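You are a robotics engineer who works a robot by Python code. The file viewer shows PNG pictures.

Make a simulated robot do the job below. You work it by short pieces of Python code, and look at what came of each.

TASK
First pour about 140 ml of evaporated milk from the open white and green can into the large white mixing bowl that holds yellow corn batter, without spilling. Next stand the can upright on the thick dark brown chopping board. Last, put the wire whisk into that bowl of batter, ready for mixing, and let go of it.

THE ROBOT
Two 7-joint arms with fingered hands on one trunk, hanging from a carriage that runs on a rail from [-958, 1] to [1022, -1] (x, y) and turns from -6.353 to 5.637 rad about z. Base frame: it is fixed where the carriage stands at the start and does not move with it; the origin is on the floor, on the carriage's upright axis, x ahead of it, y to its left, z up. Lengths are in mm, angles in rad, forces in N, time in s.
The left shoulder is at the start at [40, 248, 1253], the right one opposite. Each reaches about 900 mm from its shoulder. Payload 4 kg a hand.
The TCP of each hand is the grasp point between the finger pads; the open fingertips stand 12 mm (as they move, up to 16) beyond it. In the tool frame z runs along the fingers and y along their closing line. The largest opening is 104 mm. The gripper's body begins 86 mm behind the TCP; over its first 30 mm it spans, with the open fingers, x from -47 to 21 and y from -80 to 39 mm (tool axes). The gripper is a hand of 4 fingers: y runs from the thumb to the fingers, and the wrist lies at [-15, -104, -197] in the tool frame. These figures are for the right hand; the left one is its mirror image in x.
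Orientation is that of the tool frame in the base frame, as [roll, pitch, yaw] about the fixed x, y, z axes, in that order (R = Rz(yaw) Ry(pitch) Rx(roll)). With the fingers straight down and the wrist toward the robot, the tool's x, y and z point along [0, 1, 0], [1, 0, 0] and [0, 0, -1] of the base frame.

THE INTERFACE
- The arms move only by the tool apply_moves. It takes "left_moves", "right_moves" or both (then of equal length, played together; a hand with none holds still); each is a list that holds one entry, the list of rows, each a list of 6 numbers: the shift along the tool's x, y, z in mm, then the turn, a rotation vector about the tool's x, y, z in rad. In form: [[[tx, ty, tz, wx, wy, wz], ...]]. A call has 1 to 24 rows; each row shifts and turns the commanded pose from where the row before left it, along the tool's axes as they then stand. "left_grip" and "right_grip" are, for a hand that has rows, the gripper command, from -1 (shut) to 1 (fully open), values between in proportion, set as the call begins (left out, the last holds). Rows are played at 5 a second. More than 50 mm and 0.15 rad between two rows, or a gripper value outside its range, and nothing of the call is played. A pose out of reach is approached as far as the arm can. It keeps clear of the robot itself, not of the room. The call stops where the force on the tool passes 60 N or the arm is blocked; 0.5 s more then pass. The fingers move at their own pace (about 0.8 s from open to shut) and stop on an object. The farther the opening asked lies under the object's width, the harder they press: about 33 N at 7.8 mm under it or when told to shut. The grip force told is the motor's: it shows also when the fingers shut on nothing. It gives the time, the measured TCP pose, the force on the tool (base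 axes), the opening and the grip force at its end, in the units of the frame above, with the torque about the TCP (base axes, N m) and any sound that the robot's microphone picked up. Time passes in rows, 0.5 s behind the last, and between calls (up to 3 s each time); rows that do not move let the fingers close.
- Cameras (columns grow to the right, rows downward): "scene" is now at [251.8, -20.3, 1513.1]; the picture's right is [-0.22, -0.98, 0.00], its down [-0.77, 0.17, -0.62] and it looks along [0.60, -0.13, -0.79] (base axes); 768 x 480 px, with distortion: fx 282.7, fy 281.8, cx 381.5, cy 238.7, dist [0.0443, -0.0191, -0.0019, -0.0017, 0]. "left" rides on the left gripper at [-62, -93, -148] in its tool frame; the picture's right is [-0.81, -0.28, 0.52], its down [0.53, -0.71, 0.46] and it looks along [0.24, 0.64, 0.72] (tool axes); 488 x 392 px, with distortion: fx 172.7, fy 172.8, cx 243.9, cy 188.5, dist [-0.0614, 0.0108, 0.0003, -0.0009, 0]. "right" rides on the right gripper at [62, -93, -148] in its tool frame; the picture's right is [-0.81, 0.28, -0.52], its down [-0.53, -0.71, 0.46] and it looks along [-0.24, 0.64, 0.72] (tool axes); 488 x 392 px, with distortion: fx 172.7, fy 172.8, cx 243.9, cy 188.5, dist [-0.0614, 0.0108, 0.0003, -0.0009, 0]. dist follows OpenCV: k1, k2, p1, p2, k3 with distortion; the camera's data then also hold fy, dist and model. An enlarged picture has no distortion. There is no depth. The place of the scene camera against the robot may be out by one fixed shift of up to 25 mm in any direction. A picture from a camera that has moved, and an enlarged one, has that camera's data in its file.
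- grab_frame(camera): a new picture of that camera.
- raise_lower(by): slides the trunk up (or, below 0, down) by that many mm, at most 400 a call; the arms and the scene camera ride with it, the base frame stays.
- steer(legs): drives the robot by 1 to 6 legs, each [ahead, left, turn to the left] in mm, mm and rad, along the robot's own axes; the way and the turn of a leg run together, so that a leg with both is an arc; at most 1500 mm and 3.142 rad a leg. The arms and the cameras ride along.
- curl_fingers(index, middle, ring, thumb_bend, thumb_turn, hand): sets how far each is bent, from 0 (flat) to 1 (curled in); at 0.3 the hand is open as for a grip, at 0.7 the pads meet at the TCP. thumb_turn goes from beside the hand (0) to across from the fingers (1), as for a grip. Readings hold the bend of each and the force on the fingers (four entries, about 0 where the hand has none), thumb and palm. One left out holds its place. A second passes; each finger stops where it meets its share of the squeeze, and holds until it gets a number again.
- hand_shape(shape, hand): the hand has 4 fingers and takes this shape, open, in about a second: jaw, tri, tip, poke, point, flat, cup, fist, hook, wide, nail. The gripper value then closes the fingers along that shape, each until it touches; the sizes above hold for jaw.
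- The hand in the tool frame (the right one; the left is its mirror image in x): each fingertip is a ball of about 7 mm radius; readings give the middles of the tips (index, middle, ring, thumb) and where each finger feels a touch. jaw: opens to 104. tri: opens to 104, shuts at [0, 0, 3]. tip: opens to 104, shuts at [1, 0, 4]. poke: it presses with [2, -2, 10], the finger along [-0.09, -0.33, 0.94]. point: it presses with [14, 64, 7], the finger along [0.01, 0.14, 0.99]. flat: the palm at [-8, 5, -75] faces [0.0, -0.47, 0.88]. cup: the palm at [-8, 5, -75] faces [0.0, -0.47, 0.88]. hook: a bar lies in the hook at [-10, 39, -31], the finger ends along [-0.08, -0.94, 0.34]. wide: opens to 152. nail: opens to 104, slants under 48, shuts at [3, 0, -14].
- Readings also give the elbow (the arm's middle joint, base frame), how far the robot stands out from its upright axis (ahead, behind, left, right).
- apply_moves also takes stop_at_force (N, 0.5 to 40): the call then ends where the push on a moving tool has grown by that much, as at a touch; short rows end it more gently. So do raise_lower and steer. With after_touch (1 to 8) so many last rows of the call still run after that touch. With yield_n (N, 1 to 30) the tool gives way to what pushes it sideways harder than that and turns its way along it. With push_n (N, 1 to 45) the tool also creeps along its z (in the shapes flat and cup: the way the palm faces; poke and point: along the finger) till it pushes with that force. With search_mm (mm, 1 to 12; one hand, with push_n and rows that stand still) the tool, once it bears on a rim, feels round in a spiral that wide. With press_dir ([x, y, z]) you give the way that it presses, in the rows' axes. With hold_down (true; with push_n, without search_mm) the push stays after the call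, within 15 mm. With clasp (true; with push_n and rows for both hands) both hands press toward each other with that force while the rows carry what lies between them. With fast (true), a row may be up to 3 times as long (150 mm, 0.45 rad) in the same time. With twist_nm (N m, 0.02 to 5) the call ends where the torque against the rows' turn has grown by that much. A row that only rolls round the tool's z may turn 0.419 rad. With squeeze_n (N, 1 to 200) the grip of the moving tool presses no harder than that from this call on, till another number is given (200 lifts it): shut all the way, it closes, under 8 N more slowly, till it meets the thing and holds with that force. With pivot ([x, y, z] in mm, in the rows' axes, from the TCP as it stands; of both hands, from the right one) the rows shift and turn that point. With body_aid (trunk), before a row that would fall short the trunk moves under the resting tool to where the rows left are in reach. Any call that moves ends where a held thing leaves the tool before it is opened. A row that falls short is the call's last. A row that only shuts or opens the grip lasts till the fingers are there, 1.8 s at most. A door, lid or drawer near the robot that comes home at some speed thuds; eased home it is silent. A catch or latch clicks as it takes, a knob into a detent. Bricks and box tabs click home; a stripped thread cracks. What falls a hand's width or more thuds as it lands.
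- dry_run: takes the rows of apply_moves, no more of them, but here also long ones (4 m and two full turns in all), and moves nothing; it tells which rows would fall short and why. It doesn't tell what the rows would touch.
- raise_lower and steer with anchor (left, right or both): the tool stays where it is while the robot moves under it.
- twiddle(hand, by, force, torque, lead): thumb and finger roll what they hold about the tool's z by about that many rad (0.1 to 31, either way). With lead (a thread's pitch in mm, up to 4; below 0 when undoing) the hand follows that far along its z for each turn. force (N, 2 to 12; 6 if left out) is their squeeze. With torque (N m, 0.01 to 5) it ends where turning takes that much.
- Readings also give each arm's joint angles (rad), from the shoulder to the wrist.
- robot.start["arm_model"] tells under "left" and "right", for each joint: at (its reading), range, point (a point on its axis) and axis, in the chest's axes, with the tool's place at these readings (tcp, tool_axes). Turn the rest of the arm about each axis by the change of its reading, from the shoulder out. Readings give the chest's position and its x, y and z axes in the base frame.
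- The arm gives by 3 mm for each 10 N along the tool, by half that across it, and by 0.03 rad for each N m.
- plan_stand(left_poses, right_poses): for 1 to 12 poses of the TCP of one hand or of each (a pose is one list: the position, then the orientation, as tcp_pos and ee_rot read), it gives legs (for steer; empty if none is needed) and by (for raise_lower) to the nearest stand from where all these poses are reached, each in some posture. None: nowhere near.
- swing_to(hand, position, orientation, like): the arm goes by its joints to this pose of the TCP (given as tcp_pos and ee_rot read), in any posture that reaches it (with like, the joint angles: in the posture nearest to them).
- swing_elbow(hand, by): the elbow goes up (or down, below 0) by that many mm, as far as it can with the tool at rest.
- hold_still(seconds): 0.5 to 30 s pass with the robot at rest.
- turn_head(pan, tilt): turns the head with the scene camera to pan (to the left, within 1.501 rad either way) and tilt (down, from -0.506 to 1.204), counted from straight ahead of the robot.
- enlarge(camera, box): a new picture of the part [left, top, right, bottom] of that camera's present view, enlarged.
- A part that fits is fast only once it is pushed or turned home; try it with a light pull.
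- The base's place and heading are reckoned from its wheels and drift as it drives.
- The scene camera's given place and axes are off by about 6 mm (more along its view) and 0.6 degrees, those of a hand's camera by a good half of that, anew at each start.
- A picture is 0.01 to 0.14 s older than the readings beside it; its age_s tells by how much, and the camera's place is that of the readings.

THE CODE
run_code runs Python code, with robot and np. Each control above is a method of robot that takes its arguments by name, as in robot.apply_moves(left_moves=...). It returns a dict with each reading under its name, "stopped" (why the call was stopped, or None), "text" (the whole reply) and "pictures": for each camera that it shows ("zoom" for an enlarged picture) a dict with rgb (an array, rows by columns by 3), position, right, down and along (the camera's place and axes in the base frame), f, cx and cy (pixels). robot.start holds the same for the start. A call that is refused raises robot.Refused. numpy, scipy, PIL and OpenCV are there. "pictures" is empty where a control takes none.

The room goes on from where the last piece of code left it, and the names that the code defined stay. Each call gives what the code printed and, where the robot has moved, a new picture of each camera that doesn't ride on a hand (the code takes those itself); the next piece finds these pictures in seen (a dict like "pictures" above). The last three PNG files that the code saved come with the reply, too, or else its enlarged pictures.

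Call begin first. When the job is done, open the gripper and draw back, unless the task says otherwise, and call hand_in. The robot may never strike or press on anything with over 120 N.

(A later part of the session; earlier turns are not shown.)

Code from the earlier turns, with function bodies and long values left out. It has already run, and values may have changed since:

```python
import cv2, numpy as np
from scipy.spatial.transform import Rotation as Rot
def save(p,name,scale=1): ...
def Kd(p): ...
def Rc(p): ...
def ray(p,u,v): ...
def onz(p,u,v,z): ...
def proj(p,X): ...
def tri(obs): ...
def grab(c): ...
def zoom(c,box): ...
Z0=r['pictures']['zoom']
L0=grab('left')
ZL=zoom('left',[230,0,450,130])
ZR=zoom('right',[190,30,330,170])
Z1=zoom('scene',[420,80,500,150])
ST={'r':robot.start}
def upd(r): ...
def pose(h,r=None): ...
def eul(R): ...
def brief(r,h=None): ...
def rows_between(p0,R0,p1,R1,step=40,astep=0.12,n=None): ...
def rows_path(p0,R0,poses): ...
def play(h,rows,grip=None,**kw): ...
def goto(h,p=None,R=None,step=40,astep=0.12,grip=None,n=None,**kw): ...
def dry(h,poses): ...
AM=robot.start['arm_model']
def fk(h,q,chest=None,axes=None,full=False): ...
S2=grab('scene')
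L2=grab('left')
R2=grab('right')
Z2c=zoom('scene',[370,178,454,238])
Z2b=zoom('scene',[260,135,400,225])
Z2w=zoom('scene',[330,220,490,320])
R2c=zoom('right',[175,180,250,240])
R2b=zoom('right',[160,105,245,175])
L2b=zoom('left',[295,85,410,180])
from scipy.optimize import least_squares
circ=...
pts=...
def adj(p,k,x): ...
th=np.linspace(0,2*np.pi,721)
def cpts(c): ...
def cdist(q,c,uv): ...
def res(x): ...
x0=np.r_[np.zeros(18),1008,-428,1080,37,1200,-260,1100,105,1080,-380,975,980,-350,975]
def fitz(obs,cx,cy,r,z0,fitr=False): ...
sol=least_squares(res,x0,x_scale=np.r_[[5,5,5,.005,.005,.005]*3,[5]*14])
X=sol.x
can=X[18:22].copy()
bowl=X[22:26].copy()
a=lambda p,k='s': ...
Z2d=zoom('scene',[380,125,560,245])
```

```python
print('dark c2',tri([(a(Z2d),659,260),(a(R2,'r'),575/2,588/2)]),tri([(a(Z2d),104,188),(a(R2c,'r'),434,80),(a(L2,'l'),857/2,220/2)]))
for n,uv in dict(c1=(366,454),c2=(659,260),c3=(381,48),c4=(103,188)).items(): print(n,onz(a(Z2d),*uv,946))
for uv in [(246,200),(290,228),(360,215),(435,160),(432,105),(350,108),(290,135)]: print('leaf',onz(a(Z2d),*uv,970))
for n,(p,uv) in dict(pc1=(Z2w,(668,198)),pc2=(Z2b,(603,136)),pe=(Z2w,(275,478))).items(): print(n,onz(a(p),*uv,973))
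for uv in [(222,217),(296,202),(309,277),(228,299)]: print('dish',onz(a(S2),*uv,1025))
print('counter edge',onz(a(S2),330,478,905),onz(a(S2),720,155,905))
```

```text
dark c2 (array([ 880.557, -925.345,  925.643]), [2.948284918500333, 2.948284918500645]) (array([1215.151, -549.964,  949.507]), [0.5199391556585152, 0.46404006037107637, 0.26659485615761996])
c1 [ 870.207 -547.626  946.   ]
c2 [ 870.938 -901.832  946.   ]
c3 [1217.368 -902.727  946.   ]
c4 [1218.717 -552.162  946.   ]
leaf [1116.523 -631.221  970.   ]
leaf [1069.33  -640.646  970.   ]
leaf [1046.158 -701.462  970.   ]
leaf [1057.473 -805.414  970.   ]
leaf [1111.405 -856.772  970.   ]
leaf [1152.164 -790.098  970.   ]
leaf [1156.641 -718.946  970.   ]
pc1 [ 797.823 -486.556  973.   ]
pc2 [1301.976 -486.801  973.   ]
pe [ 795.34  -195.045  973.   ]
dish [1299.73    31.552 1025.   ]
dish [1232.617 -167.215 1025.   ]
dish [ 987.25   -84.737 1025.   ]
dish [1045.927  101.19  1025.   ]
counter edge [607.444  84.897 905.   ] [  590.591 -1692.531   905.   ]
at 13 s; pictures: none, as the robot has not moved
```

```python
def Rside(psi,p):
    psi,p=np.radians(psi),np.radians(p)
    z=np.array([np.cos(psi)*np.cos(p),np.sin(psi)*np.cos(p),-np.sin(p)]);y=np.array([np.sin(psi),-np.cos(psi),0]);return np.c_[np.cross(y,z),y,z]
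def ik(h,p,R,q0,chest=None,axes=None,w=0.5,elb=None):
    lo,hi=np.array(AM[h]['range']).T
    def f(q):
        pp,RR,P,_=fk(h,q,chest,axes,True)
        e=np.r_[pp-p,300*Rot.from_matrix(R.T@RR).as_rotvec(),w*(q-q0)]
        if elb is not None: e=np.r_[e,0.05*(P[3][2]-elb)]
        return e
    s=least_squares(f,np.clip(q0,lo+0.06,hi-0.06),bounds=(lo+0.05,hi-0.05))
    return s.x,np.linalg.norm(s.fun[:6]),fk(h,s.x,chest,axes,True)[2]
def tiltR(R,azim,deg):
    d=np.array([np.cos(np.radians(azim)),np.sin(np.radians(azim)),0]);ax=np.cross([0,0,1],d)
    return Rot.from_rotvec(ax*np.radians(deg)).as_matrix()@R
Rg=Rside(40,15);pg=np.array([can[0],can[1],1035.])
q0=np.array(ST['r']['right_joint angles'])
for chest in ([400,0,1350],[450,0,1350],[480,0,1400]):
    print('chest',chest);q=q0
    for n,p,R in [('pre',pg-100*Rg[:,2]+[0,0,60],Rg),('g',pg,Rg),('up',[1215,-310,1170],Rg),('pour',[1215,-310,1170],tiltR(Rg,90,68)),('place',[955,-680,1008],Rside(15,15))]:
        q,e,P=ik('right',np.array(p,float),R,q,chest);print('  ',n,q,round(e,2),'elb',P[3].round(),'wr',P[5].round())
dry('right',[(pg-100*Rg[:,2]+[0,0,200],Rg)])
```

```text
chest [400, 0, 1350]
   pre [ 0.434  1.706 -1.08   1.87   1.91   0.471  1.078] 0.0 elb [ 444. -574. 1371.] wr [ 723. -542. 1157.]
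   g [ 0.538  1.301 -1.126  1.629  2.054  0.439  0.738] 0.0 elb [ 508. -554. 1260.] wr [ 797. -480. 1072.]
   up [ 1.697  0.729 -2.221  1.231  2.812  0.435  0.601] 0.02 elb [ 697. -447. 1364.] wr [ 999. -355. 1207.]
   pour [ 0.723  0.376 -0.393  1.295  2.812  0.594 -2.093] 8.44 elb [ 663. -357. 1139.] wr [ 999. -287. 1219.]
   place [-0.184  0.815  0.229  1.311  2.812  0.049 -0.541] 0.0 elb [ 428. -489. 1131.] wr [ 740. -629. 1045.]
chest [450, 0, 1350]
   pre [ 0.527  1.826 -1.276  1.985  1.838  0.574  1.15 ] 0.0 elb [ 469. -570. 1401.] wr [ 723. -542. 1157.]
   g [ 0.571  1.432 -1.281  1.774  2.025  0.565  0.813] 0.0 elb [ 535. -566. 1292.] wr [ 797. -480. 1072.]
   up [ 1.838  0.822 -2.378  1.483  2.812  0.562  0.629] 0.03 elb [ 722. -473. 1391.] wr [ 999. -355. 1207.]
   pour [ 0.605  0.52  -0.458  1.542  2.812  0.708 -1.97 ] 11.81 elb [ 675. -398. 1129.] wr [ 998. -286. 1215.]
   place [-0.386  0.779  0.378  1.44   2.812  0.032 -0.534] 0.0 elb [ 431. -484. 1133.] wr [ 740. -629. 1045.]
chest [480, 0, 1400]
   pre [ 0.39   1.778 -1.305  1.946  1.766  0.729  1.183] 0.0 elb [ 511. -572. 1438.] wr [ 723. -542. 1157.]
   g [ 0.452  1.386 -1.288  1.719  1.888  0.667  0.916] 0.0 elb [ 565. -562. 1324.] wr [ 797. -480. 1072.]
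   up [ 1.159  1.006 -1.532  1.541  2.795  0.519  0.109] 0.0 elb [ 702. -507. 1321.] wr [ 999. -355. 1207.]
   pour [ 1.024  0.912 -1.306  1.613  2.812  0.854 -1.243] 0.02 elb [ 712. -488. 1291.] wr [ 999. -293. 1225.]
   place [ 0.592  1.442 -1.609  1.352  2.027  0.82   1.246] 0.01 elb [ 557. -566. 1340.] wr [ 740. -629. 1045.]
every row is in reach
right fingertips at the last pose, as now bent (base frame): [[980.0, -539.0, 1266.0], [978.0, -542.0, 1250.0], [972.0, -547.0, 1234.0], [903.0, -451.0, 1261.0]]
at 13 s; pictures: scene
```

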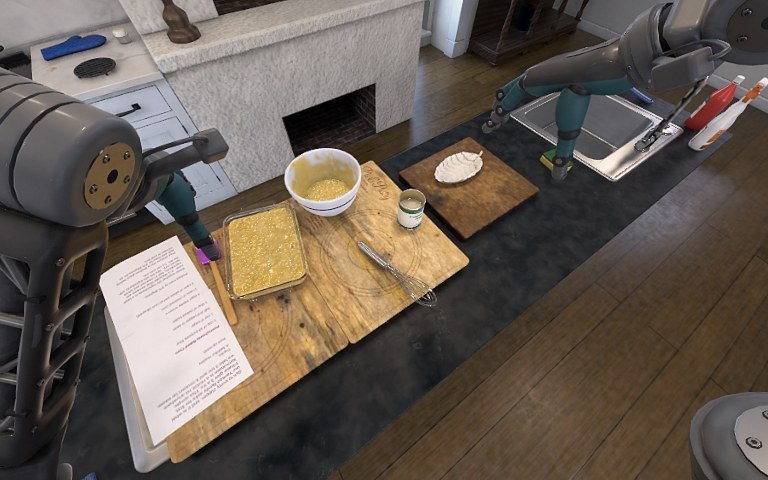

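```python
for chest in ([450,0,1400],[500,0,1450]):
  for psi in (40,55,70):
    print('chest',chest,psi);q=np.array([0.45,1.39,-1.29,1.72,1.89,0.67,0.92])
    az=psi+53;d=np.array([np.cos(np.radians(az)),np.sin(np.radians(az)),0]);pp=np.r_[bowl[:2],1170]-45*d
    for n,p,R in [('g',pg,Rg),('up',pp,Rside(psi,15)),('t35',pp,tiltR(Rside(psi,15),az,35)),('pour',pp,tiltR(Rside(psi,15),az,68))]:
        q,e,P=ik('right',np.array(p,float),R,q,chest);print('  ',n,q,round(e,2),'elb',P[3].round(),'wr',P[5].round())
```

```text
chest [450, 0, 1400] 40
   g [ 0.498  1.323 -1.268  1.642  1.897  0.601  0.903] 0.0 elb [ 548. -556. 1310.] wr [ 797. -480. 1072.]
   up [ 1.233  0.907 -1.602  1.371  2.784  0.454  0.169] 0.0 elb [ 699. -486. 1325.] wr [1006. -357. 1207.]
   t35 [ 1.331  0.884 -1.723  1.419  2.812  0.651 -0.389] 3.35 elb [ 710. -481. 1341.] wr [1004. -331. 1216.]
   pour [ 1.433  0.826 -1.876  1.441  2.783  0.832 -0.84 ] 0.0 elb [ 726. -468. 1358.] wr [1003. -302. 1215.]
chest [450, 0, 1400] 55
   g [ 0.498  1.323 -1.268  1.642  1.897  0.601  0.903] 0.0 elb [ 548. -556. 1310.] wr [ 797. -480. 1072.]
   up [ 0.949  0.813 -1.071  1.141  1.888 -0.075  0.7  ] 0.01 elb [ 694. -466. 1271.] wr [1036. -409. 1207.]
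   t35 [ 1.316  0.88  -1.681  1.25   2.373  0.27  -0.022] 0.01 elb [ 710. -480. 1339.] wr [1028. -384. 1219.]
   pour [ 1.422  0.858 -1.862  1.319  2.401  0.493 -0.52 ] 0.0 elb [ 719. -476. 1356.] wr [1019. -357. 1215.]
chest [450, 0, 1400] 70
   g [ 0.498  1.323 -1.268  1.642  1.897  0.601  0.903] 0.0 elb [ 548. -556. 1310.] wr [ 797. -480. 1072.]
   up [ 0.974  0.598 -0.779  0.728  2.297 -0.598 -0.036] 0.01 elb [ 733. -414. 1261.] wr [1079. -452. 1207.]
   t35 [ 0.886  0.648 -0.718  0.947  2.13  -0.394 -0.451] 0.0 elb [ 713. -429. 1247.] wr [1065. -429. 1219.]
   pour [ 0.765  0.617 -0.566  1.085  1.996 -0.284 -0.968] 0.0 elb [ 697. -423. 1220.] wr [1050. -406. 1215.]
chest [500, 0, 1450] 40
   g [ 0.4    1.303 -1.333  1.611  1.784  0.747  0.998] 0.0 elb [ 589. -554. 1347.] wr [ 797. -480. 1072.]
   up [ 1.036  0.982 -1.495  1.497  2.602  0.527  0.257] 0.0 elb [ 716. -502. 1347.] wr [1006. -357. 1207.]
   t35 [ 1.177  0.963 -1.662  1.552  2.684  0.738 -0.339] 0.0 elb [ 732. -498. 1367.] wr [1004. -330. 1219.]
   pour [ 1.261  0.908 -1.789  1.566  2.644  0.922 -0.818] 0.0 elb [ 749. -487. 1376.] wr [1003. -302. 1215.]
chest [500, 0, 1450] 55
   g [ 0.4    1.303 -1.333  1.611  1.784  0.747  0.998] 0.0 elb [ 589. -554. 1347.] wr [ 797. -480. 1072.]
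   up [ 0.93   0.939 -1.283  1.295  1.658  0.129  1.042] 0.0 elb [ 716. -494. 1328.] wr [1036. -409. 1207.]
   t35 [ 1.205  0.969 -1.68   1.398  2.257  0.39   0.046] 0.01 elb [ 732. -499. 1372.] wr [1028. -384. 1219.]
   pour [ 1.287  0.946 -1.816  1.456  2.308  0.6   -0.517] 0.0 elb [ 742. -495. 1383.] wr [1019. -357. 1215.]
chest [500, 0, 1450] 70
   g [ 0.4    1.303 -1.333  1.611  1.784  0.747  0.998] 0.0 elb [ 589. -554. 1347.] wr [ 797. -480. 1072.]
   up [ 0.73   0.682 -0.657  0.972  2.277 -0.525 -0.052] 0.01 elb [ 733. -439. 1270.] wr [1079. -452. 1207.]
   t35 [ 0.64   0.696 -0.572  1.144  2.095 -0.348 -0.48 ] 0.0 elb [ 714. -444. 1257.] wr [1065. -429. 1219.]
   pour [ 0.519  0.619 -0.401  1.255  1.955 -0.273 -1.022] 0.0 elb [ 698. -427. 1228.] wr [1050. -406. 1215.]
at 13 s; pictures: none, as the robot has not moved
```

```python
r=upd(robot.steer(legs=[[120,0,0]]));brief(r)
ppre=pg-120*Rg[:,2]+[0,0,170]
q,e,P=ik('right',ppre,Rg,np.array([0.4,1.5,-1.33,1.7,1.78,0.75,1.0]));print(q,e,P[3])
dry('right',[(ppre,Rg)])
r=goto('right',ppre,Rg);brief(r,'right')
R3=grab('right');save(R3,'r',2)
```

```text
t 14.6 stopped None base [513.9, -1.9, -0.004] chest [517.0, -0.8, 1454.1]
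  left [1072.9, 10.3, 1378.4] [-3.141, 0.0, 1.568] F [0.2, 0.4, -0.9] T [-0.02, 0.0, 0.0] w 103.8 ff 0.0 
     q [1.148, 0.127, -0.747, 1.747, 0.469, -2.011, 0.859] elb [865.0, 269.2, 1340.6]
  right [897.8, -401.1, 1427.4] [3.141, 0.001, 1.568] F [0.4, 0.2, -0.8] T [-0.05, -0.01, -0.06] w 103.5 ff 0.0 
     q [0.789, 2.126, -0.414, 2.292, 1.871, -1.047, 0.482] elb [462.4, -533.5, 1586.2]
[ 0.424  2.038 -1.383  2.115  1.685  0.777  1.323] 0.0010002795772768242 [ 510.933 -552.313 1565.285]
every row is in reach
right fingertips at the last pose, as now bent (base frame): [[963.0, -550.0, 1241.0], [961.0, -553.0, 1225.0], [955.0, -559.0, 1209.0], [886.0, -462.0, 1236.0]]
t 17.8 stopped None base [514.4, -1.9, -0.004] chest [517.4, -0.8, 1454.1]
  right [922.4, -509.3, 1236.0] [-3.125, -1.311, 0.682] F [0.1, 0.1, 0.6] T [0.02, -0.01, -0.01] w 104.0 ff 0.0 
     q [2.012, 2.379, -2.29, 2.124, 2.281, -0.148, 0.197] elb [366.1, -486.3, 1343.2]
at 18 s; pictures: scene, r.png
```

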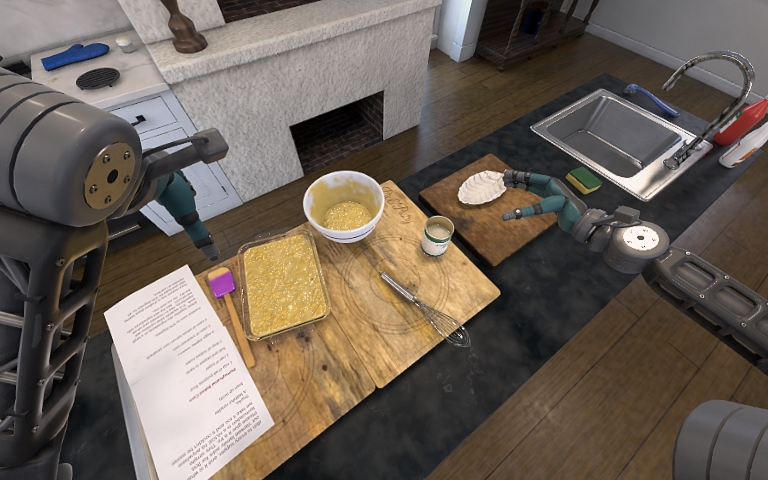

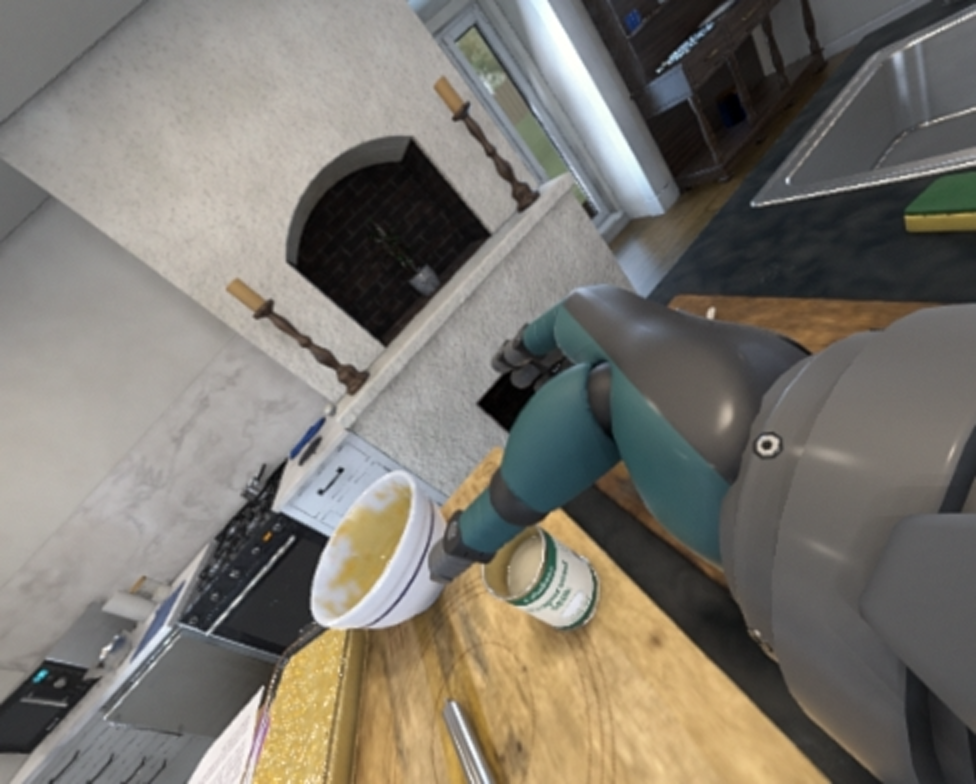

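```python
def Rdown(yaw):  # yaw: heading of tool y (deg)
    y=np.array([np.cos(np.radians(yaw)),np.sin(np.radians(yaw)),0]);z=np.array([0,0,-1.]);return np.c_[np.cross(y,z),y,z]
CAM={'left':([-62,-93,-148],[[-0.81,-0.276,0.517],[0.534,-0.713,0.455],[0.243,0.644,0.725]]),'right':([62,-93,-148],[[-0.81,0.276,-0.517],[-0.533,-0.713,0.455],[-0.243,0.644,0.725]])}
def camat(h,p,R):
    c=dict(L0);o,A=CAM[h];c['position']=np.array(p)+R@np.array(o);c['right'],c['down'],c['along']=[R@np.array(v) for v in A];return c
ql=np.array(ST['r']['left_joint angles'])
for yaw,p in [(-45,[1050,-40,1250]),(-60,[1100,-40,1230]),(-70,[1150,-20,1230])]:
    c=camat('left',p,Rdown(yaw));print(yaw,c['position'],proj(c,[can[:3],bowl[:3],[bowl[0],bowl[1],1170]]).round().tolist())
    q,e,P=ik('left',np.array(p,float),Rdown(yaw),ql);print(q,e,P[3])
dry('left',[(np.array([1100,-40,1230.]),Rdown(-60))])
```

```text
-45 [ 940.398  -18.08  1398.   ] [[355.0, 94.0], [257.0, 145.0], [243.0, 125.0]]
[ 0.884  0.229 -0.795  1.779  0.734 -1.536  0.236] 0.0010976125218756436 [ 820.487  298.419 1267.245]
-60 [ 999.806    9.54  1378.   ] [[331.0, 89.0], [246.0, 152.0], [230.0, 132.0]]
[ 0.912  0.152 -0.713  1.497  0.878 -1.453 -0.201] 0.001790804369451954 [ 828.732  275.402 1274.251]
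-70 [1059.931   46.186 1378.   ] [[320.0, 84.0], [249.0, 150.0], [233.0, 130.0]]
[ 1.     0.071 -0.602  1.195  0.963 -1.473 -0.567] 0.0027647649983948185 [ 845.564  251.695 1300.056]
every row is in reach
left fingertips at the last pose, as now bent (base frame): [[1123.0, -93.0, 1227.0], [1138.0, -86.0, 1226.0], [1153.0, -78.0, 1230.0], [1070.0, 11.0, 1228.0]]
at 18 s; pictures: scene
```

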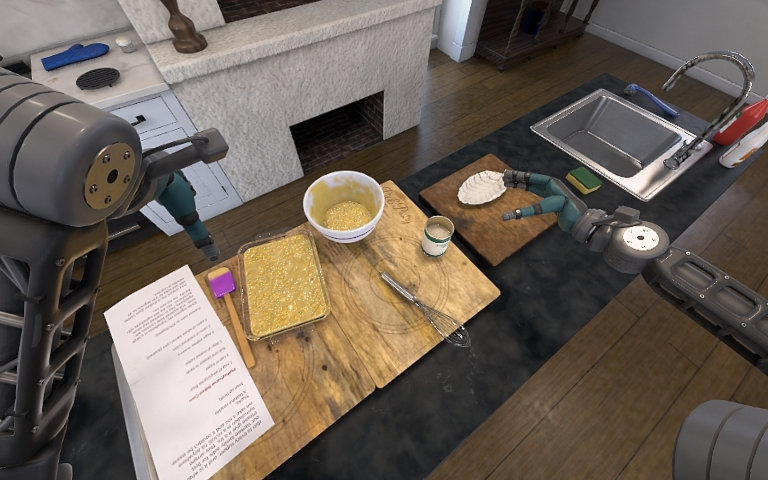

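```python
r=goto('left',[1110,-50,1230],Rdown(-40));brief(r,'left')
L4=grab('left');save(L4,'l',2)
def zat(c,Xp,half,asp=None):
    p=grab(c);u,v=proj(p,Xp)[0];H,W=p['rgb'].shape[:2];hw=half*W/H
    u=np.clip(u,hw,W-hw);v=np.clip(v,half,H-half)
    return zoom(c,[u-hw,v-half,u+hw,v+half])
cm=[can[0],can[1],1030]
L4c=zat('left',cm,42);R4c=zat('right',cm,36);S4c=zat('scene',cm,30)
for n,p in dict(l=L4c,r=R4c,s=S4c).items(): save(p,n+'c')
```

```text
t 19.4 stopped None base [514.4, -1.9, -0.004] chest [517.9, -1.5, 1454.5]
  left [1109.6, -50.1, 1231.1] [3.138, 0.002, 0.867] F [0.1, 0.2, 0.4] T [0.0, 0.04, 0.03] w 103.8 ff 0.1 
     q [1.016, 0.22, -0.918, 1.543, 0.771, -1.368, 0.283] elb [840.7, 290.8, 1300.3]
at 19 s; pictures: scene, lc.png, rc.png, sc.png
```

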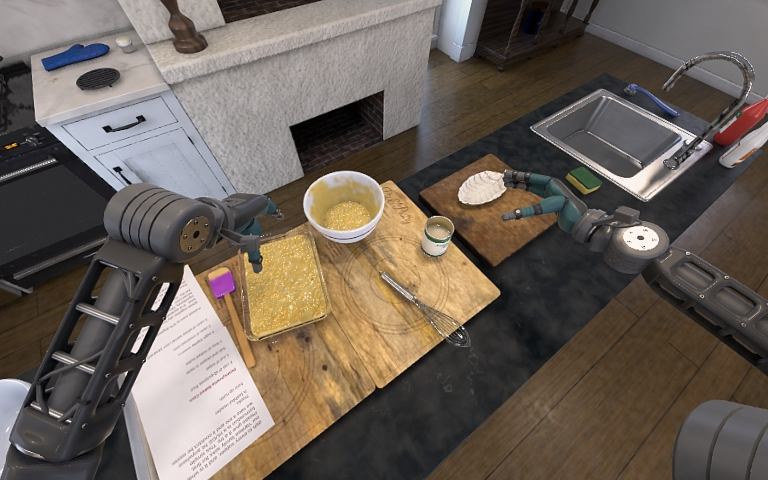

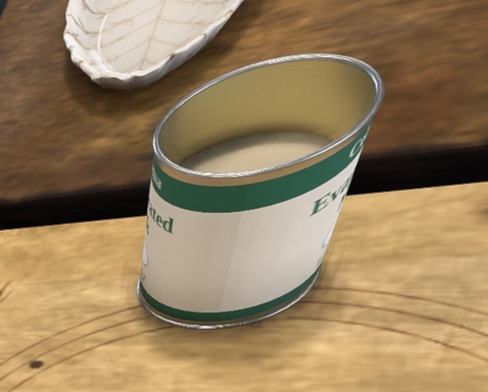

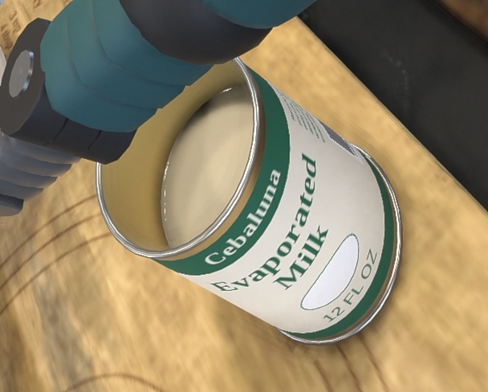

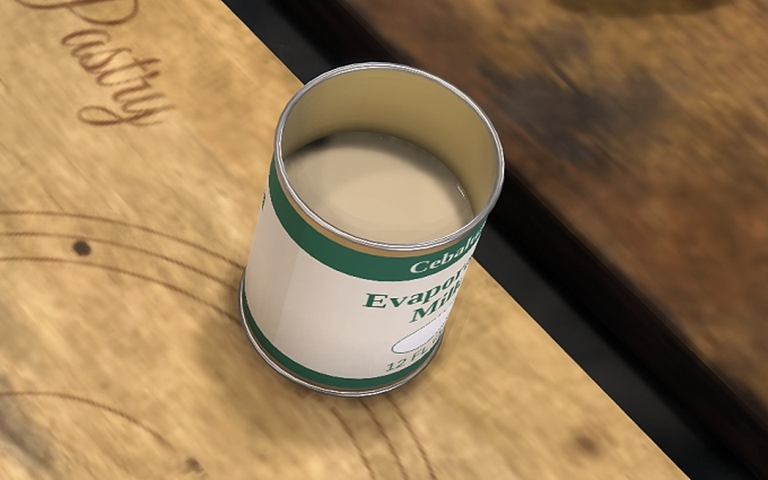

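```python
ob=[(S4c,'s',[(274,152),(375,62),(505,168),(400,251),(300,91),(470,97),(310,221),(480,222)]),
    (L4c,'l',[(152,143),(320,53),(384,92),(215,179),(220,79),(320,155)]),
    (R4c,'r',[(96,180),(158,257),(259,125),(243,66),(225,222),(112,230)])]
f=lambda v:np.concatenate([cdist(adj(p,k,X),v,uv) for p,k,uv in ob])
s=least_squares(f,can);print(s.x,s.fun.round(1));can2=s.x.copy()
for o in ob:
    s=least_squares(lambda v:cdist(adj(o[0],o[1],X),[v[0],v[1],can2[2],v[2]],o[2]),can2[[0,1,3]]);print(o[1],s.x)
    if o[1]=='s': cs=s.x
    if o[1]=='r': cr=s.x
print('milk',fitz([(S4c,'s',[(290,155),(320,137),(360,130),(420,145),(455,176),(473,210)])],cs[0],cs[1],36,1030,True))
print('milk',fitz([(R4c,'r',[(167,245),(162,200),(175,145),(205,103),(240,84)])],cr[0],cr[1],36,1030,True))
print('inner rim',fitz([(S4c,'s',[(283,155),(375,69),(498,168),(400,243)])],cs[0],cs[1],36,1072,True))
for i in range(3):
    r=upd(robot.hold_still(seconds=8));print(r['right_ft_force'],r['right_ft_torque'])
print(r['text'])
```

```text
[1012.189 -435.818 1073.909   38.241] [ 2.5 -2.2 -0.3  3.8 -2.2 -2.5  6.7  1.3  1.7  5.6  0.7 -2.3  1.8 -2.3  0.8 -5.5 -0.8  0.3 -1.2 -3.7]
s [1011.374 -434.371   38.471]
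l [1012.607 -438.035   38.772]
r [1013.026 -436.476   37.964]
milk (array([1037.428,   36.038]), array([-0.3, -0.2,  0.1,  0.6, -0.8,  0.7]))
milk (array([1033.937,   38.619]), array([-0.9, -1. , -0. ,  0.8,  1. ]))
inner rim (array([1074.578,   35.698]), array([-0.3, -1. ,  1.4, -0.4]))
[-0.4, 0.8, -0.5] [-0.01, 0.01, 0.0]
[-0.3, 0.0, 0.5] [0.0, 0.01, -0.01]
[0.8, -0.2, -0.4] [0.05, -0.02, -0.01]
clock: 43.4
left_tcp_pos: [1109.4, -49.8, 1231.2]
left_ee_rot: [3.138, 0.003, 0.871]
left_ft_force: [0.7, -0.5, -0.2]
left_mean force: [0.02, -0.02, 0.02]
left_ft_torque: [-0.02, 0.0, 0.01]
left_width: 103.8
left_finger_force: 0.1
left_shape: jaw
left_bend: [0.3, 0.3, 0.3, 0.3, 0.97]
left_finger forces: [0.1, 0.0, 0.0, 0.0, 0.0, 0.1]
left_fingertips: [[-5.8, 57.3, 2.7], [11.1, 58.9, 4.6], [28.0, 60.0, -0.5], [0.3, -59.0, 2.2]]
left_joint angles: [1.016, 0.22, -0.918, 1.545, 0.77, -1.37, 0.286]
left_elbow: [840.7, 290.8, 1300.3]
right_tcp_pos: [922.2, -509.6, 1235.9]
right_ee_rot: [-3.125, -1.309, 0.682]
right_ft_force: [0.8, -0.2, -0.4]
right_mean force: [-0.03, -0.06, 0.02]
right_ft_torque: [0.05, -0.02, -0.01]
right_width: 104.0
right_finger_force: 0.1
right_shape: jaw
right_bend: [0.3, 0.3, 0.3, 0.3, 0.97]
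right_finger forces: [0.0, 0.0, 0.1, 0.1, 0.1, 0.1]
right_fingertips: [[6.1, 58.5, 1.9], [-10.9, 59.2, 4.6], [-27.5, 59.5, -0.4], [0.3, -58.1, 1.8]]
right_joint angles: [2.012, 2.379, -2.29, 2.122, 2.279, -0.148, 0.195]
right_elbow: [369.6, -490.0, 1343.3]
trunk travel left (down, up): [-575.0, 188.0]
robot x, y, heading: [514.4, -1.9, -0.004]
stands out: [668.0, 217.0, 372.0, 602.0]
chest position: [517.8, -1.5, 1454.5]
chest axes: [[1.0, -0.004, 0.0], [0.004, 1.0, 0.0], [0.0, 0.0, 1.0]]
head pan, tilt: [-0.602, 1.0]
at 43 s; pictures: scene
```

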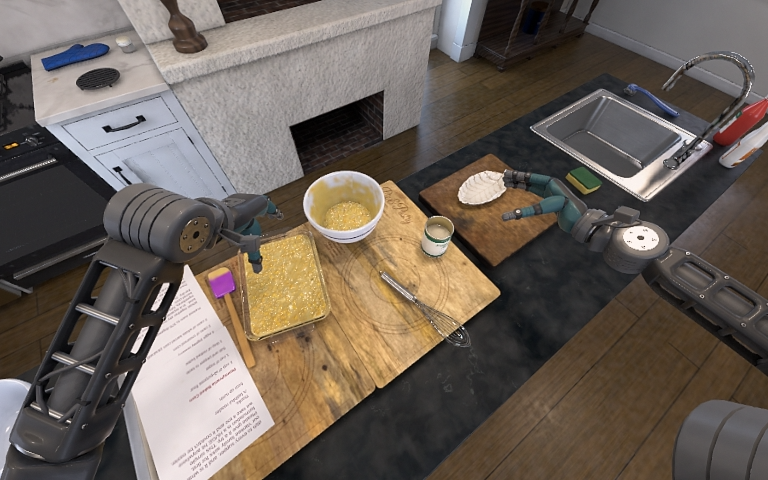

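```python
def mf(h,s=10):
    r=upd(robot.hold_still(seconds=s));return np.array(r[h+'_mean force'])
print(mf('right',20))
Rg=Rside(40,15);pg=np.array([1012.5,-436,1033.])+4*np.r_[Rg[:2,2],0]
zh=np.r_[Rg[:2,2],0];zh/=np.linalg.norm(zh)
r=goto('right',pg-100*zh+[0,0,60],Rg,step=25);brief(r,'right')
r=goto('right',pg-90*zh+[0,0,5],Rg,step=15,stop_at_force=8);brief(r,'right')
save(grab('right'),'r',2);save(grab('left'),'l',2)
Zs=zoom('scene',[390,190,630,340]);save(Zs,'s')
```

```text
[-0.02  0.02 -0.01]
t 64.9 stopped None base [514.4, -1.9, -0.004] chest [518.1, -1.0, 1452.5]
  right [934.6, -500.6, 1139.9] [-3.125, -1.309, 0.682] F [0.7, 0.3, 0.2] T [0.04, 0.03, 0.02] w 104.0 ff 0.1 
     q [2.351, 2.557, -2.559, 1.932, 2.135, -0.281, 0.038] elb [387.6, -442.3, 1250.6]
t 65.4 stopped None base [514.4, -1.9, -0.004] chest [518.1, -1.1, 1452.5]
  right [932.9, -502.4, 1139.9] [-3.125, -1.309, 0.682] F [-0.1, 0.2, -0.2] T [0.02, 0.0, 0.03] w 104.0 ff 0.0 
     q [2.354, 2.56, -2.557, 1.927, 2.135, -0.286, 0.033] elb [388.5, -442.8, 1249.4]
at 65 s; pictures: scene, r.png, l.png, s.png
```

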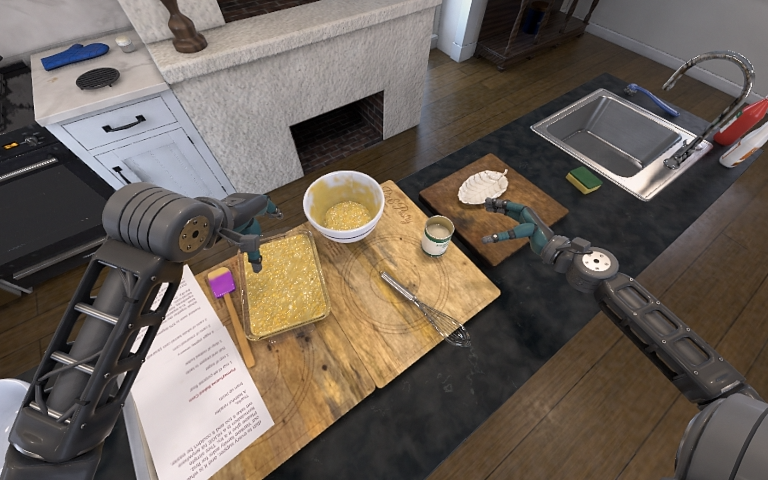

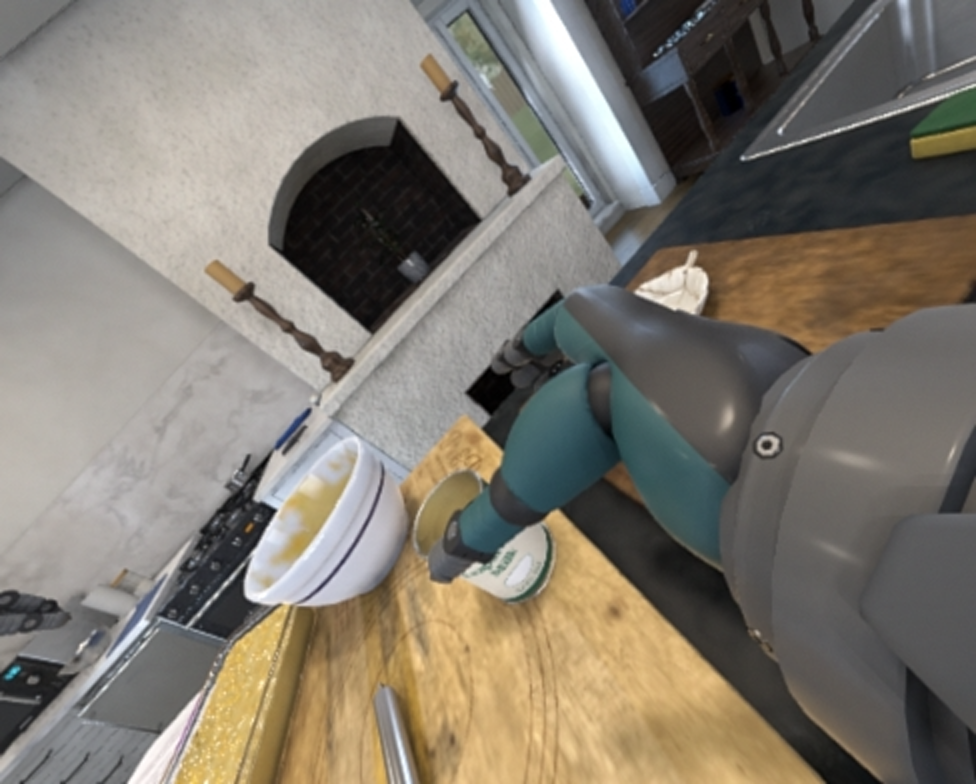

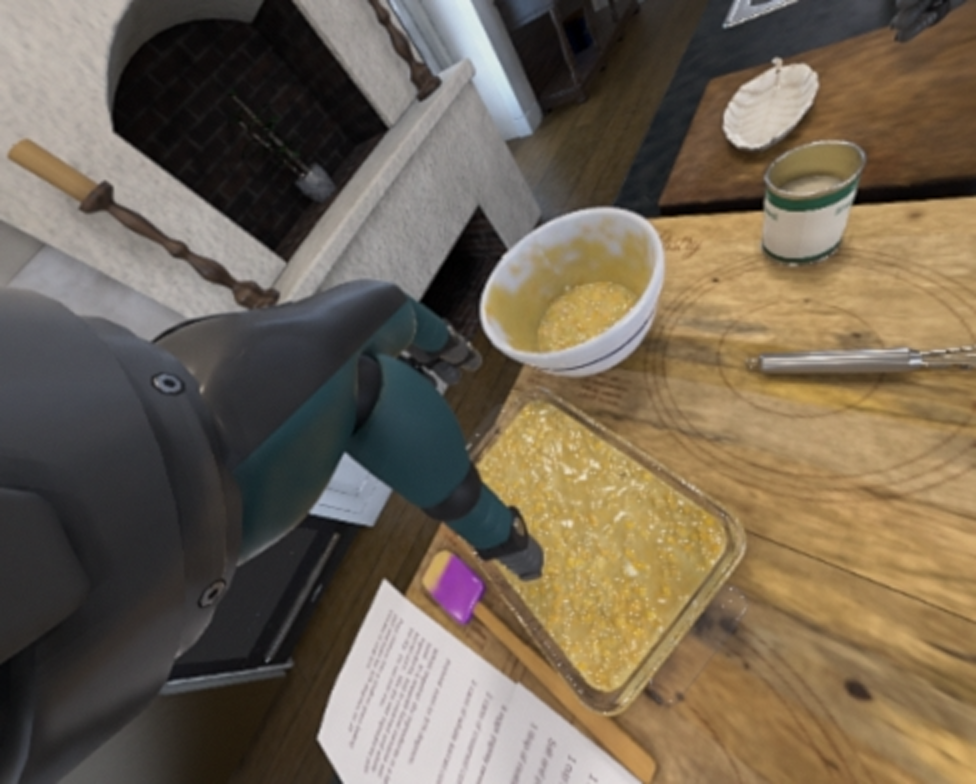

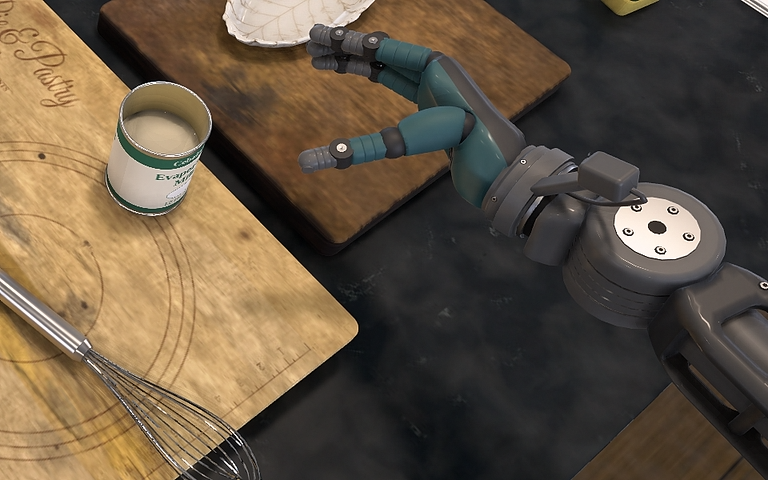

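```python
print(r['text'][:300])
r=goto('right',pg-90*zh+[0,0,190],Rg,step=25);brief(r,'right')
r=upd(robot.swing_elbow(hand='right',by=200));brief(r,'right')
```

```text
clock: 65.4
left_tcp_pos: [1109.4, -49.8, 1231.1]
left_ee_rot: [3.138, 0.003, 0.871]
left_ft_force: [-0.4, 0.4, 0.2]
left_ft_torque: [0.0, 0.02, 0.0]
left_width: 103.8
left_finger_force: 0.0
left_shape: jaw
left_bend: [0.3, 0.3, 0.3, 0.3, 0.97]
left_finger forces: [0.1, 0.0, 0.1, 0.0, 0.0, 0.1]
left
t 66.7 stopped None base [514.4, -1.9, -0.004] chest [518.3, -1.5, 1453.1]
  right [948.9, -489.7, 1223.1] [3.121, -1.309, 0.714] F [-1.3, -0.4, -1.3] T [-0.01, 0.01, -0.01] w 104.0 ff 0.1 
     q [2.059, 2.302, -2.391, 2.115, 2.204, -0.042, 0.257] elb [389.2, -501.5, 1339.2]
t 67.6 stopped None base [514.4, -1.9, -0.004] chest [518.7, -0.5, 1449.8]
  right [948.8, -490.1, 1222.8] [3.121, -1.309, 0.714] F [-0.3, 0.5, 0.0] T [-0.01, -0.02, 0.01] w 104.0 ff 0.0 
     q [2.039, 2.29, -2.382, 2.117, 2.513, -0.031, -0.04] elb [390.4, -505.9, 1344.4]
at 68 s; pictures: scene
```

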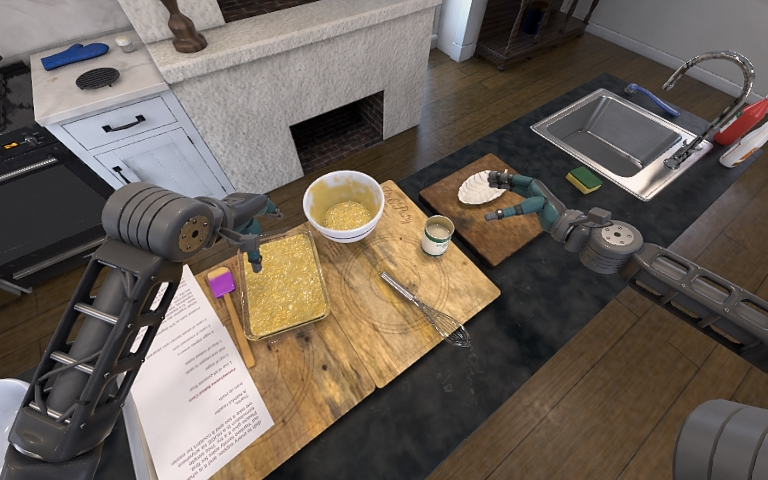

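```python
pp=pg-90*zh+[0,0,210]
q,e,P=ik('right',pp,Rg,np.array([0.4,1.8,-1.33,2.0,1.7,0.8,1.2]));print(q,e,P[3])
r=upd(robot.swing_to(hand='right',position=pp.tolist(),orientation=eul(Rg),like=q.tolist()));brief(r,'right')
dry('right',[(pg-90*zh+[0,0,5],Rg),(pg,Rg),(pg+[0,0,150],Rg),(np.array([1220,-312,1175.]),Rg),(np.array([1220,-312,1175.]),tiltR(Rg,93,68))])
```

```text
[ 0.426  2.027 -1.31   2.151  1.784  0.721  1.239] 0.00043164229579549144 [ 515.623 -553.186 1558.93 ]
t 71.5 stopped None base [514.4, -1.9, -0.004] chest [517.8, -1.7, 1453.6]
  right [946.6, -491.7, 1243.3] [-3.137, -1.311, 0.691] F [0.0, -0.7, 0.1] T [0.01, 0.01, 0.02] w 104.0 ff 0.0 
     q [0.456, 2.012, -1.332, 2.147, 1.789, 0.71, 1.223] elb [510.9, -554.8, 1554.1]
every row is in reach
right fingertips at the last pose, as now bent (base frame): [[1258.0, -320.0, 1216.0], [1257.0, -337.0, 1213.0], [1252.0, -354.0, 1212.0], [1184.0, -295.0, 1129.0]]
at 71 s; pictures: scene
```

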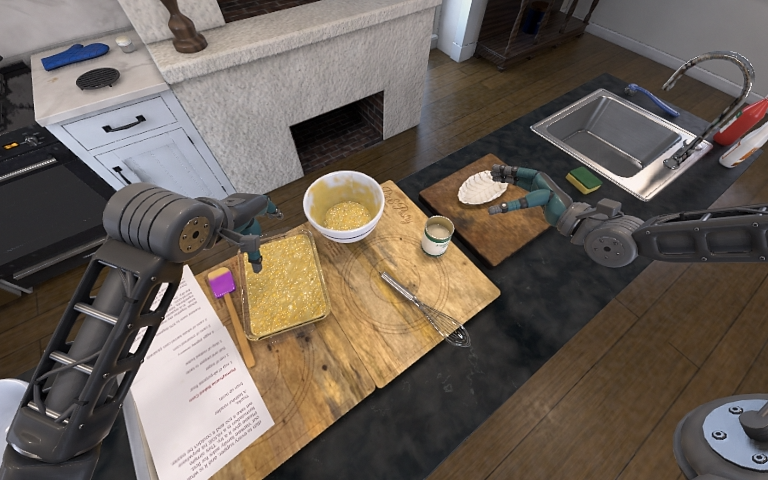

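```python
r=goto('right',pg-90*zh+[0,0,60],Rg,step=25);brief(r,'right')
r=goto('right',pg-75*zh+[0,0,2],Rg,step=12,stop_at_force=8);brief(r,'right')
R5=grab('right');save(R5,'r',2)
L5=zoom('left',[340,30,488,150]);save(L5,'l',1.5)
S5=zoom('scene',[390,190,630,340]);save(S5,'s')
```

```text
t 73.3 stopped None base [514.4, -1.9, -0.004] chest [517.7, -1.8, 1453.7]
  right [946.8, -492.9, 1092.6] [3.134, -1.31, 0.71] F [-0.1, 0.0, -0.2] T [0.01, 0.01, -0.02] w 104.0 ff 0.1 
     q [0.358, 1.614, -1.436, 1.81, 1.686, 0.88, 1.182] elb [564.2, -575.4, 1438.3]
t 76.1 stopped None base [514.4, -1.9, -0.004] chest [517.7, -1.6, 1453.6]
  right [957.6, -479.3, 1035.1] [3.139, -1.307, 0.702] F [-0.1, -0.1, 0.9] T [0.02, -0.02, 0.02] w 104.0 ff 0.0 
     q [0.333, 1.436, -1.44, 1.644, 1.665, 0.902, 1.169] elb [584.5, -565.8, 1384.3]
at 77 s; pictures: scene, r.png, l.png, s.png
```

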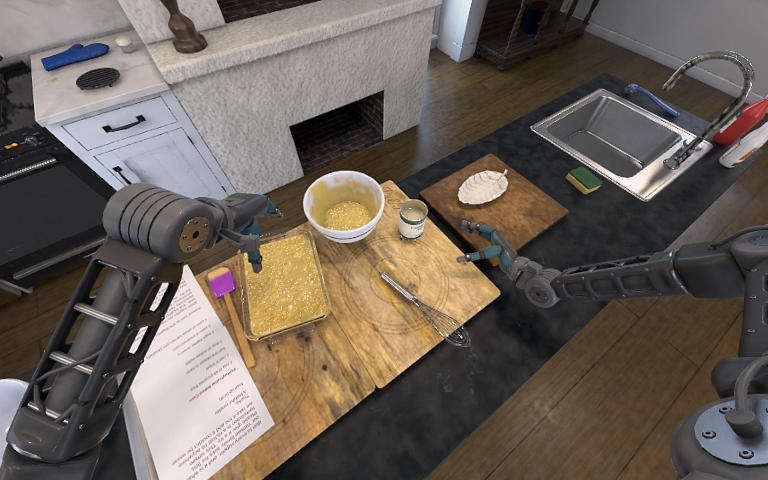

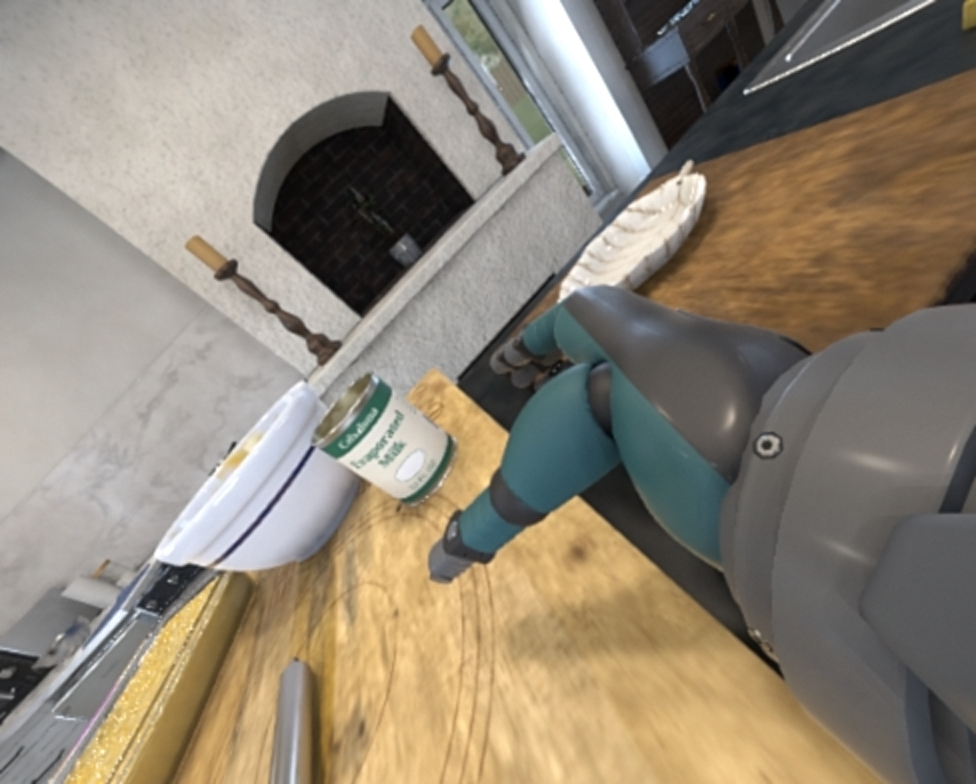

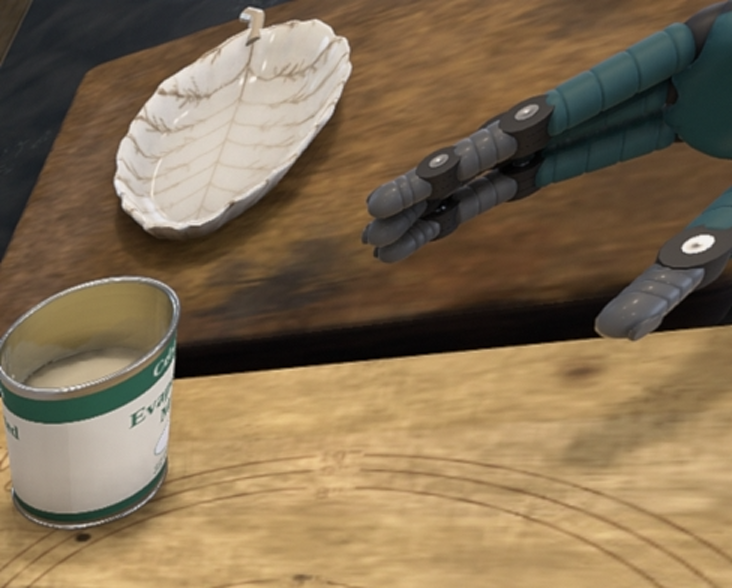

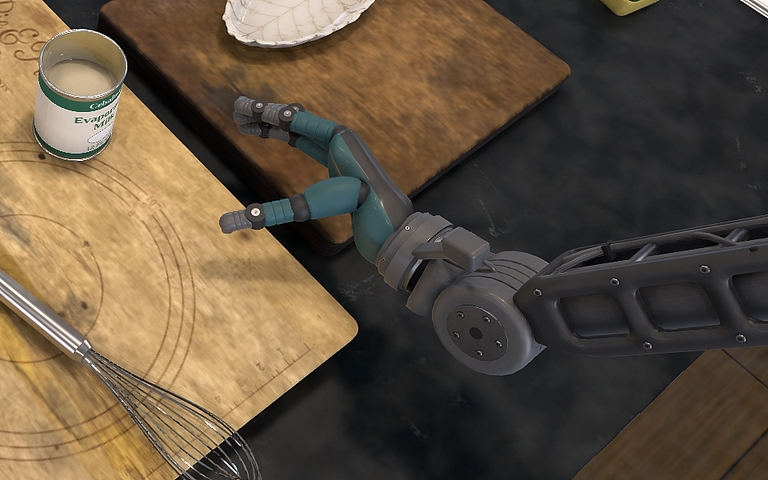

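```python
S6=grab('scene');print(onz(a(S6),413,208,1073))
cm=onz(a(S6),413,208,1073);cm[2]=1030
r=upd(robot.hold_still(seconds=3));print(r['right_mean force'],r['right_finger forces'])
L6c=zat('left',cm,42);R6c=zat('right',cm,45);S6c=zat('scene',cm,30)
for n,p in dict(l=L6c,r=R6c,s=S6c).items(): save(p,n+'c')
```

```text
[1103.293 -417.466 1073.   ]
[-0.22, -0.01, -0.07] [0.1, 0.0, 0.0, 0.0, 0.1, 0.0]
at 80 s; pictures: scene, lc.png, rc.png, sc.png
```

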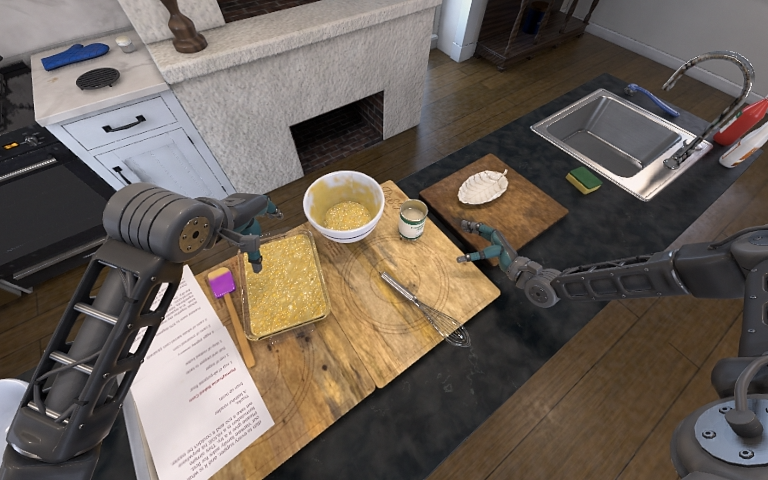

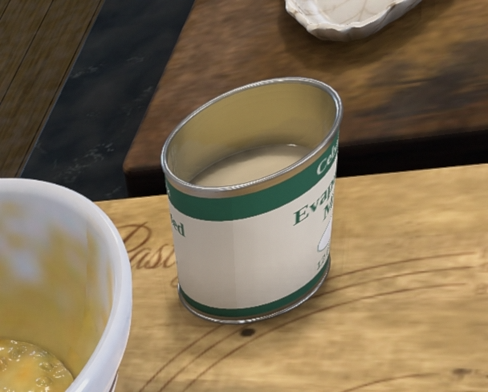

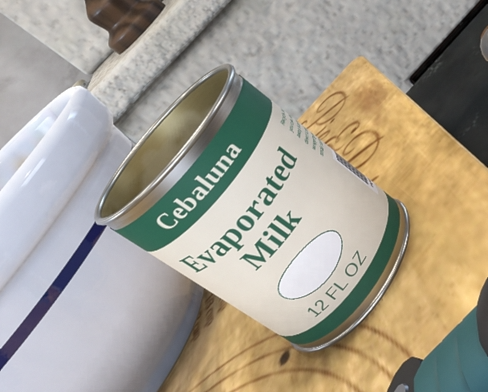

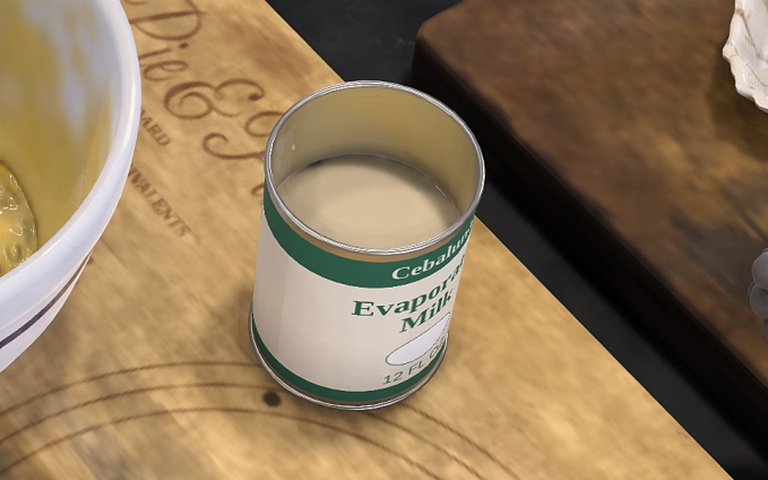

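```python
ob=[(S6c,'s',[(264,162),(368,80),(485,170),(385,255),(290,109),(450,108),(300,226),(460,226)]),
    (L6c,'l',[(161,160),(290,77),(343,113),(215,194),(220,97),(300,166)]),
    (R6c,'r',[(95,219),(229,64),(160,118),(180,165),(140,200)])]
f=lambda v:np.concatenate([cdist(adj(p,k,X),v,uv) for p,k,uv in ob])
s=least_squares(f,[1103,-418,1073,38.3]);print(s.x,s.fun.round(1));can3=s.x.copy()
for o in ob:
    s=least_squares(lambda v:cdist(adj(o[0],o[1],X),[v[0],v[1],1073.9,v[2]],o[2]),can3[[0,1,3]]);print(o[1],s.x)
    if o[1]=='s': cs=s.x
print('milk',fitz([(S6c,'s',[(281,182),(315,162),(360,153),(410,165),(445,191),(460,213)])],cs[0],cs[1],36,1030,True))
s=least_squares(lambda v:cdist(adj(R6c,'r',X),[v[0],v[1],974,38.3],[(300,351),(350,331),(395,277),(410,225),(402,203)]),can3[:2]);print('r bottom',s.x,s.fun)
def overlay(p,k,circles,name,scale=1):
    im=p['rgb'].copy()
    if scale!=1: im=cv2.resize(im,None,fx=scale,fy=scale,interpolation=cv2.INTER_CUBIC)
    for c in circles:
        for u in proj(adj(p,k,X),cpts(c)[::12]): cv2.circle(im,(int(round(u[0]*scale)),int(round(u[1]*scale))),1,(255,0,0),-1)
    save(im,name)
S6b=zoom('scene',[280,150,460,262]);overlay(S6b,'s',[bowl,can3],'s')
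L6b=zoom('left',[230,60,400,200]);overlay(L6b,'l',[bowl,can3],'l',1.5)
```

```text
[1097.643 -416.631 1072.89    38.624] [ 1.7 -1.6 -2.6  2.  -1.7 -3.1  1.1 -1.2 -0.   5.3  0.3 -1.8  2.6 -2.6 -1.2  3.3  2.5  4.3 -0.4]
s [1096.826 -415.053   38.266]
l [1097.793 -417.848   38.88 ]
r [1091.569 -419.756   39.119]
milk (array([1033.725,   37.24 ]), array([ 0.6, -0.8,  0.7,  0.1, -0.5, -0.1]))
r bottom [1098.48  -417.795] [ 0.638 -1.118  0.737  0.116  0.211]
at 80 s; pictures: s.png, l.png
```

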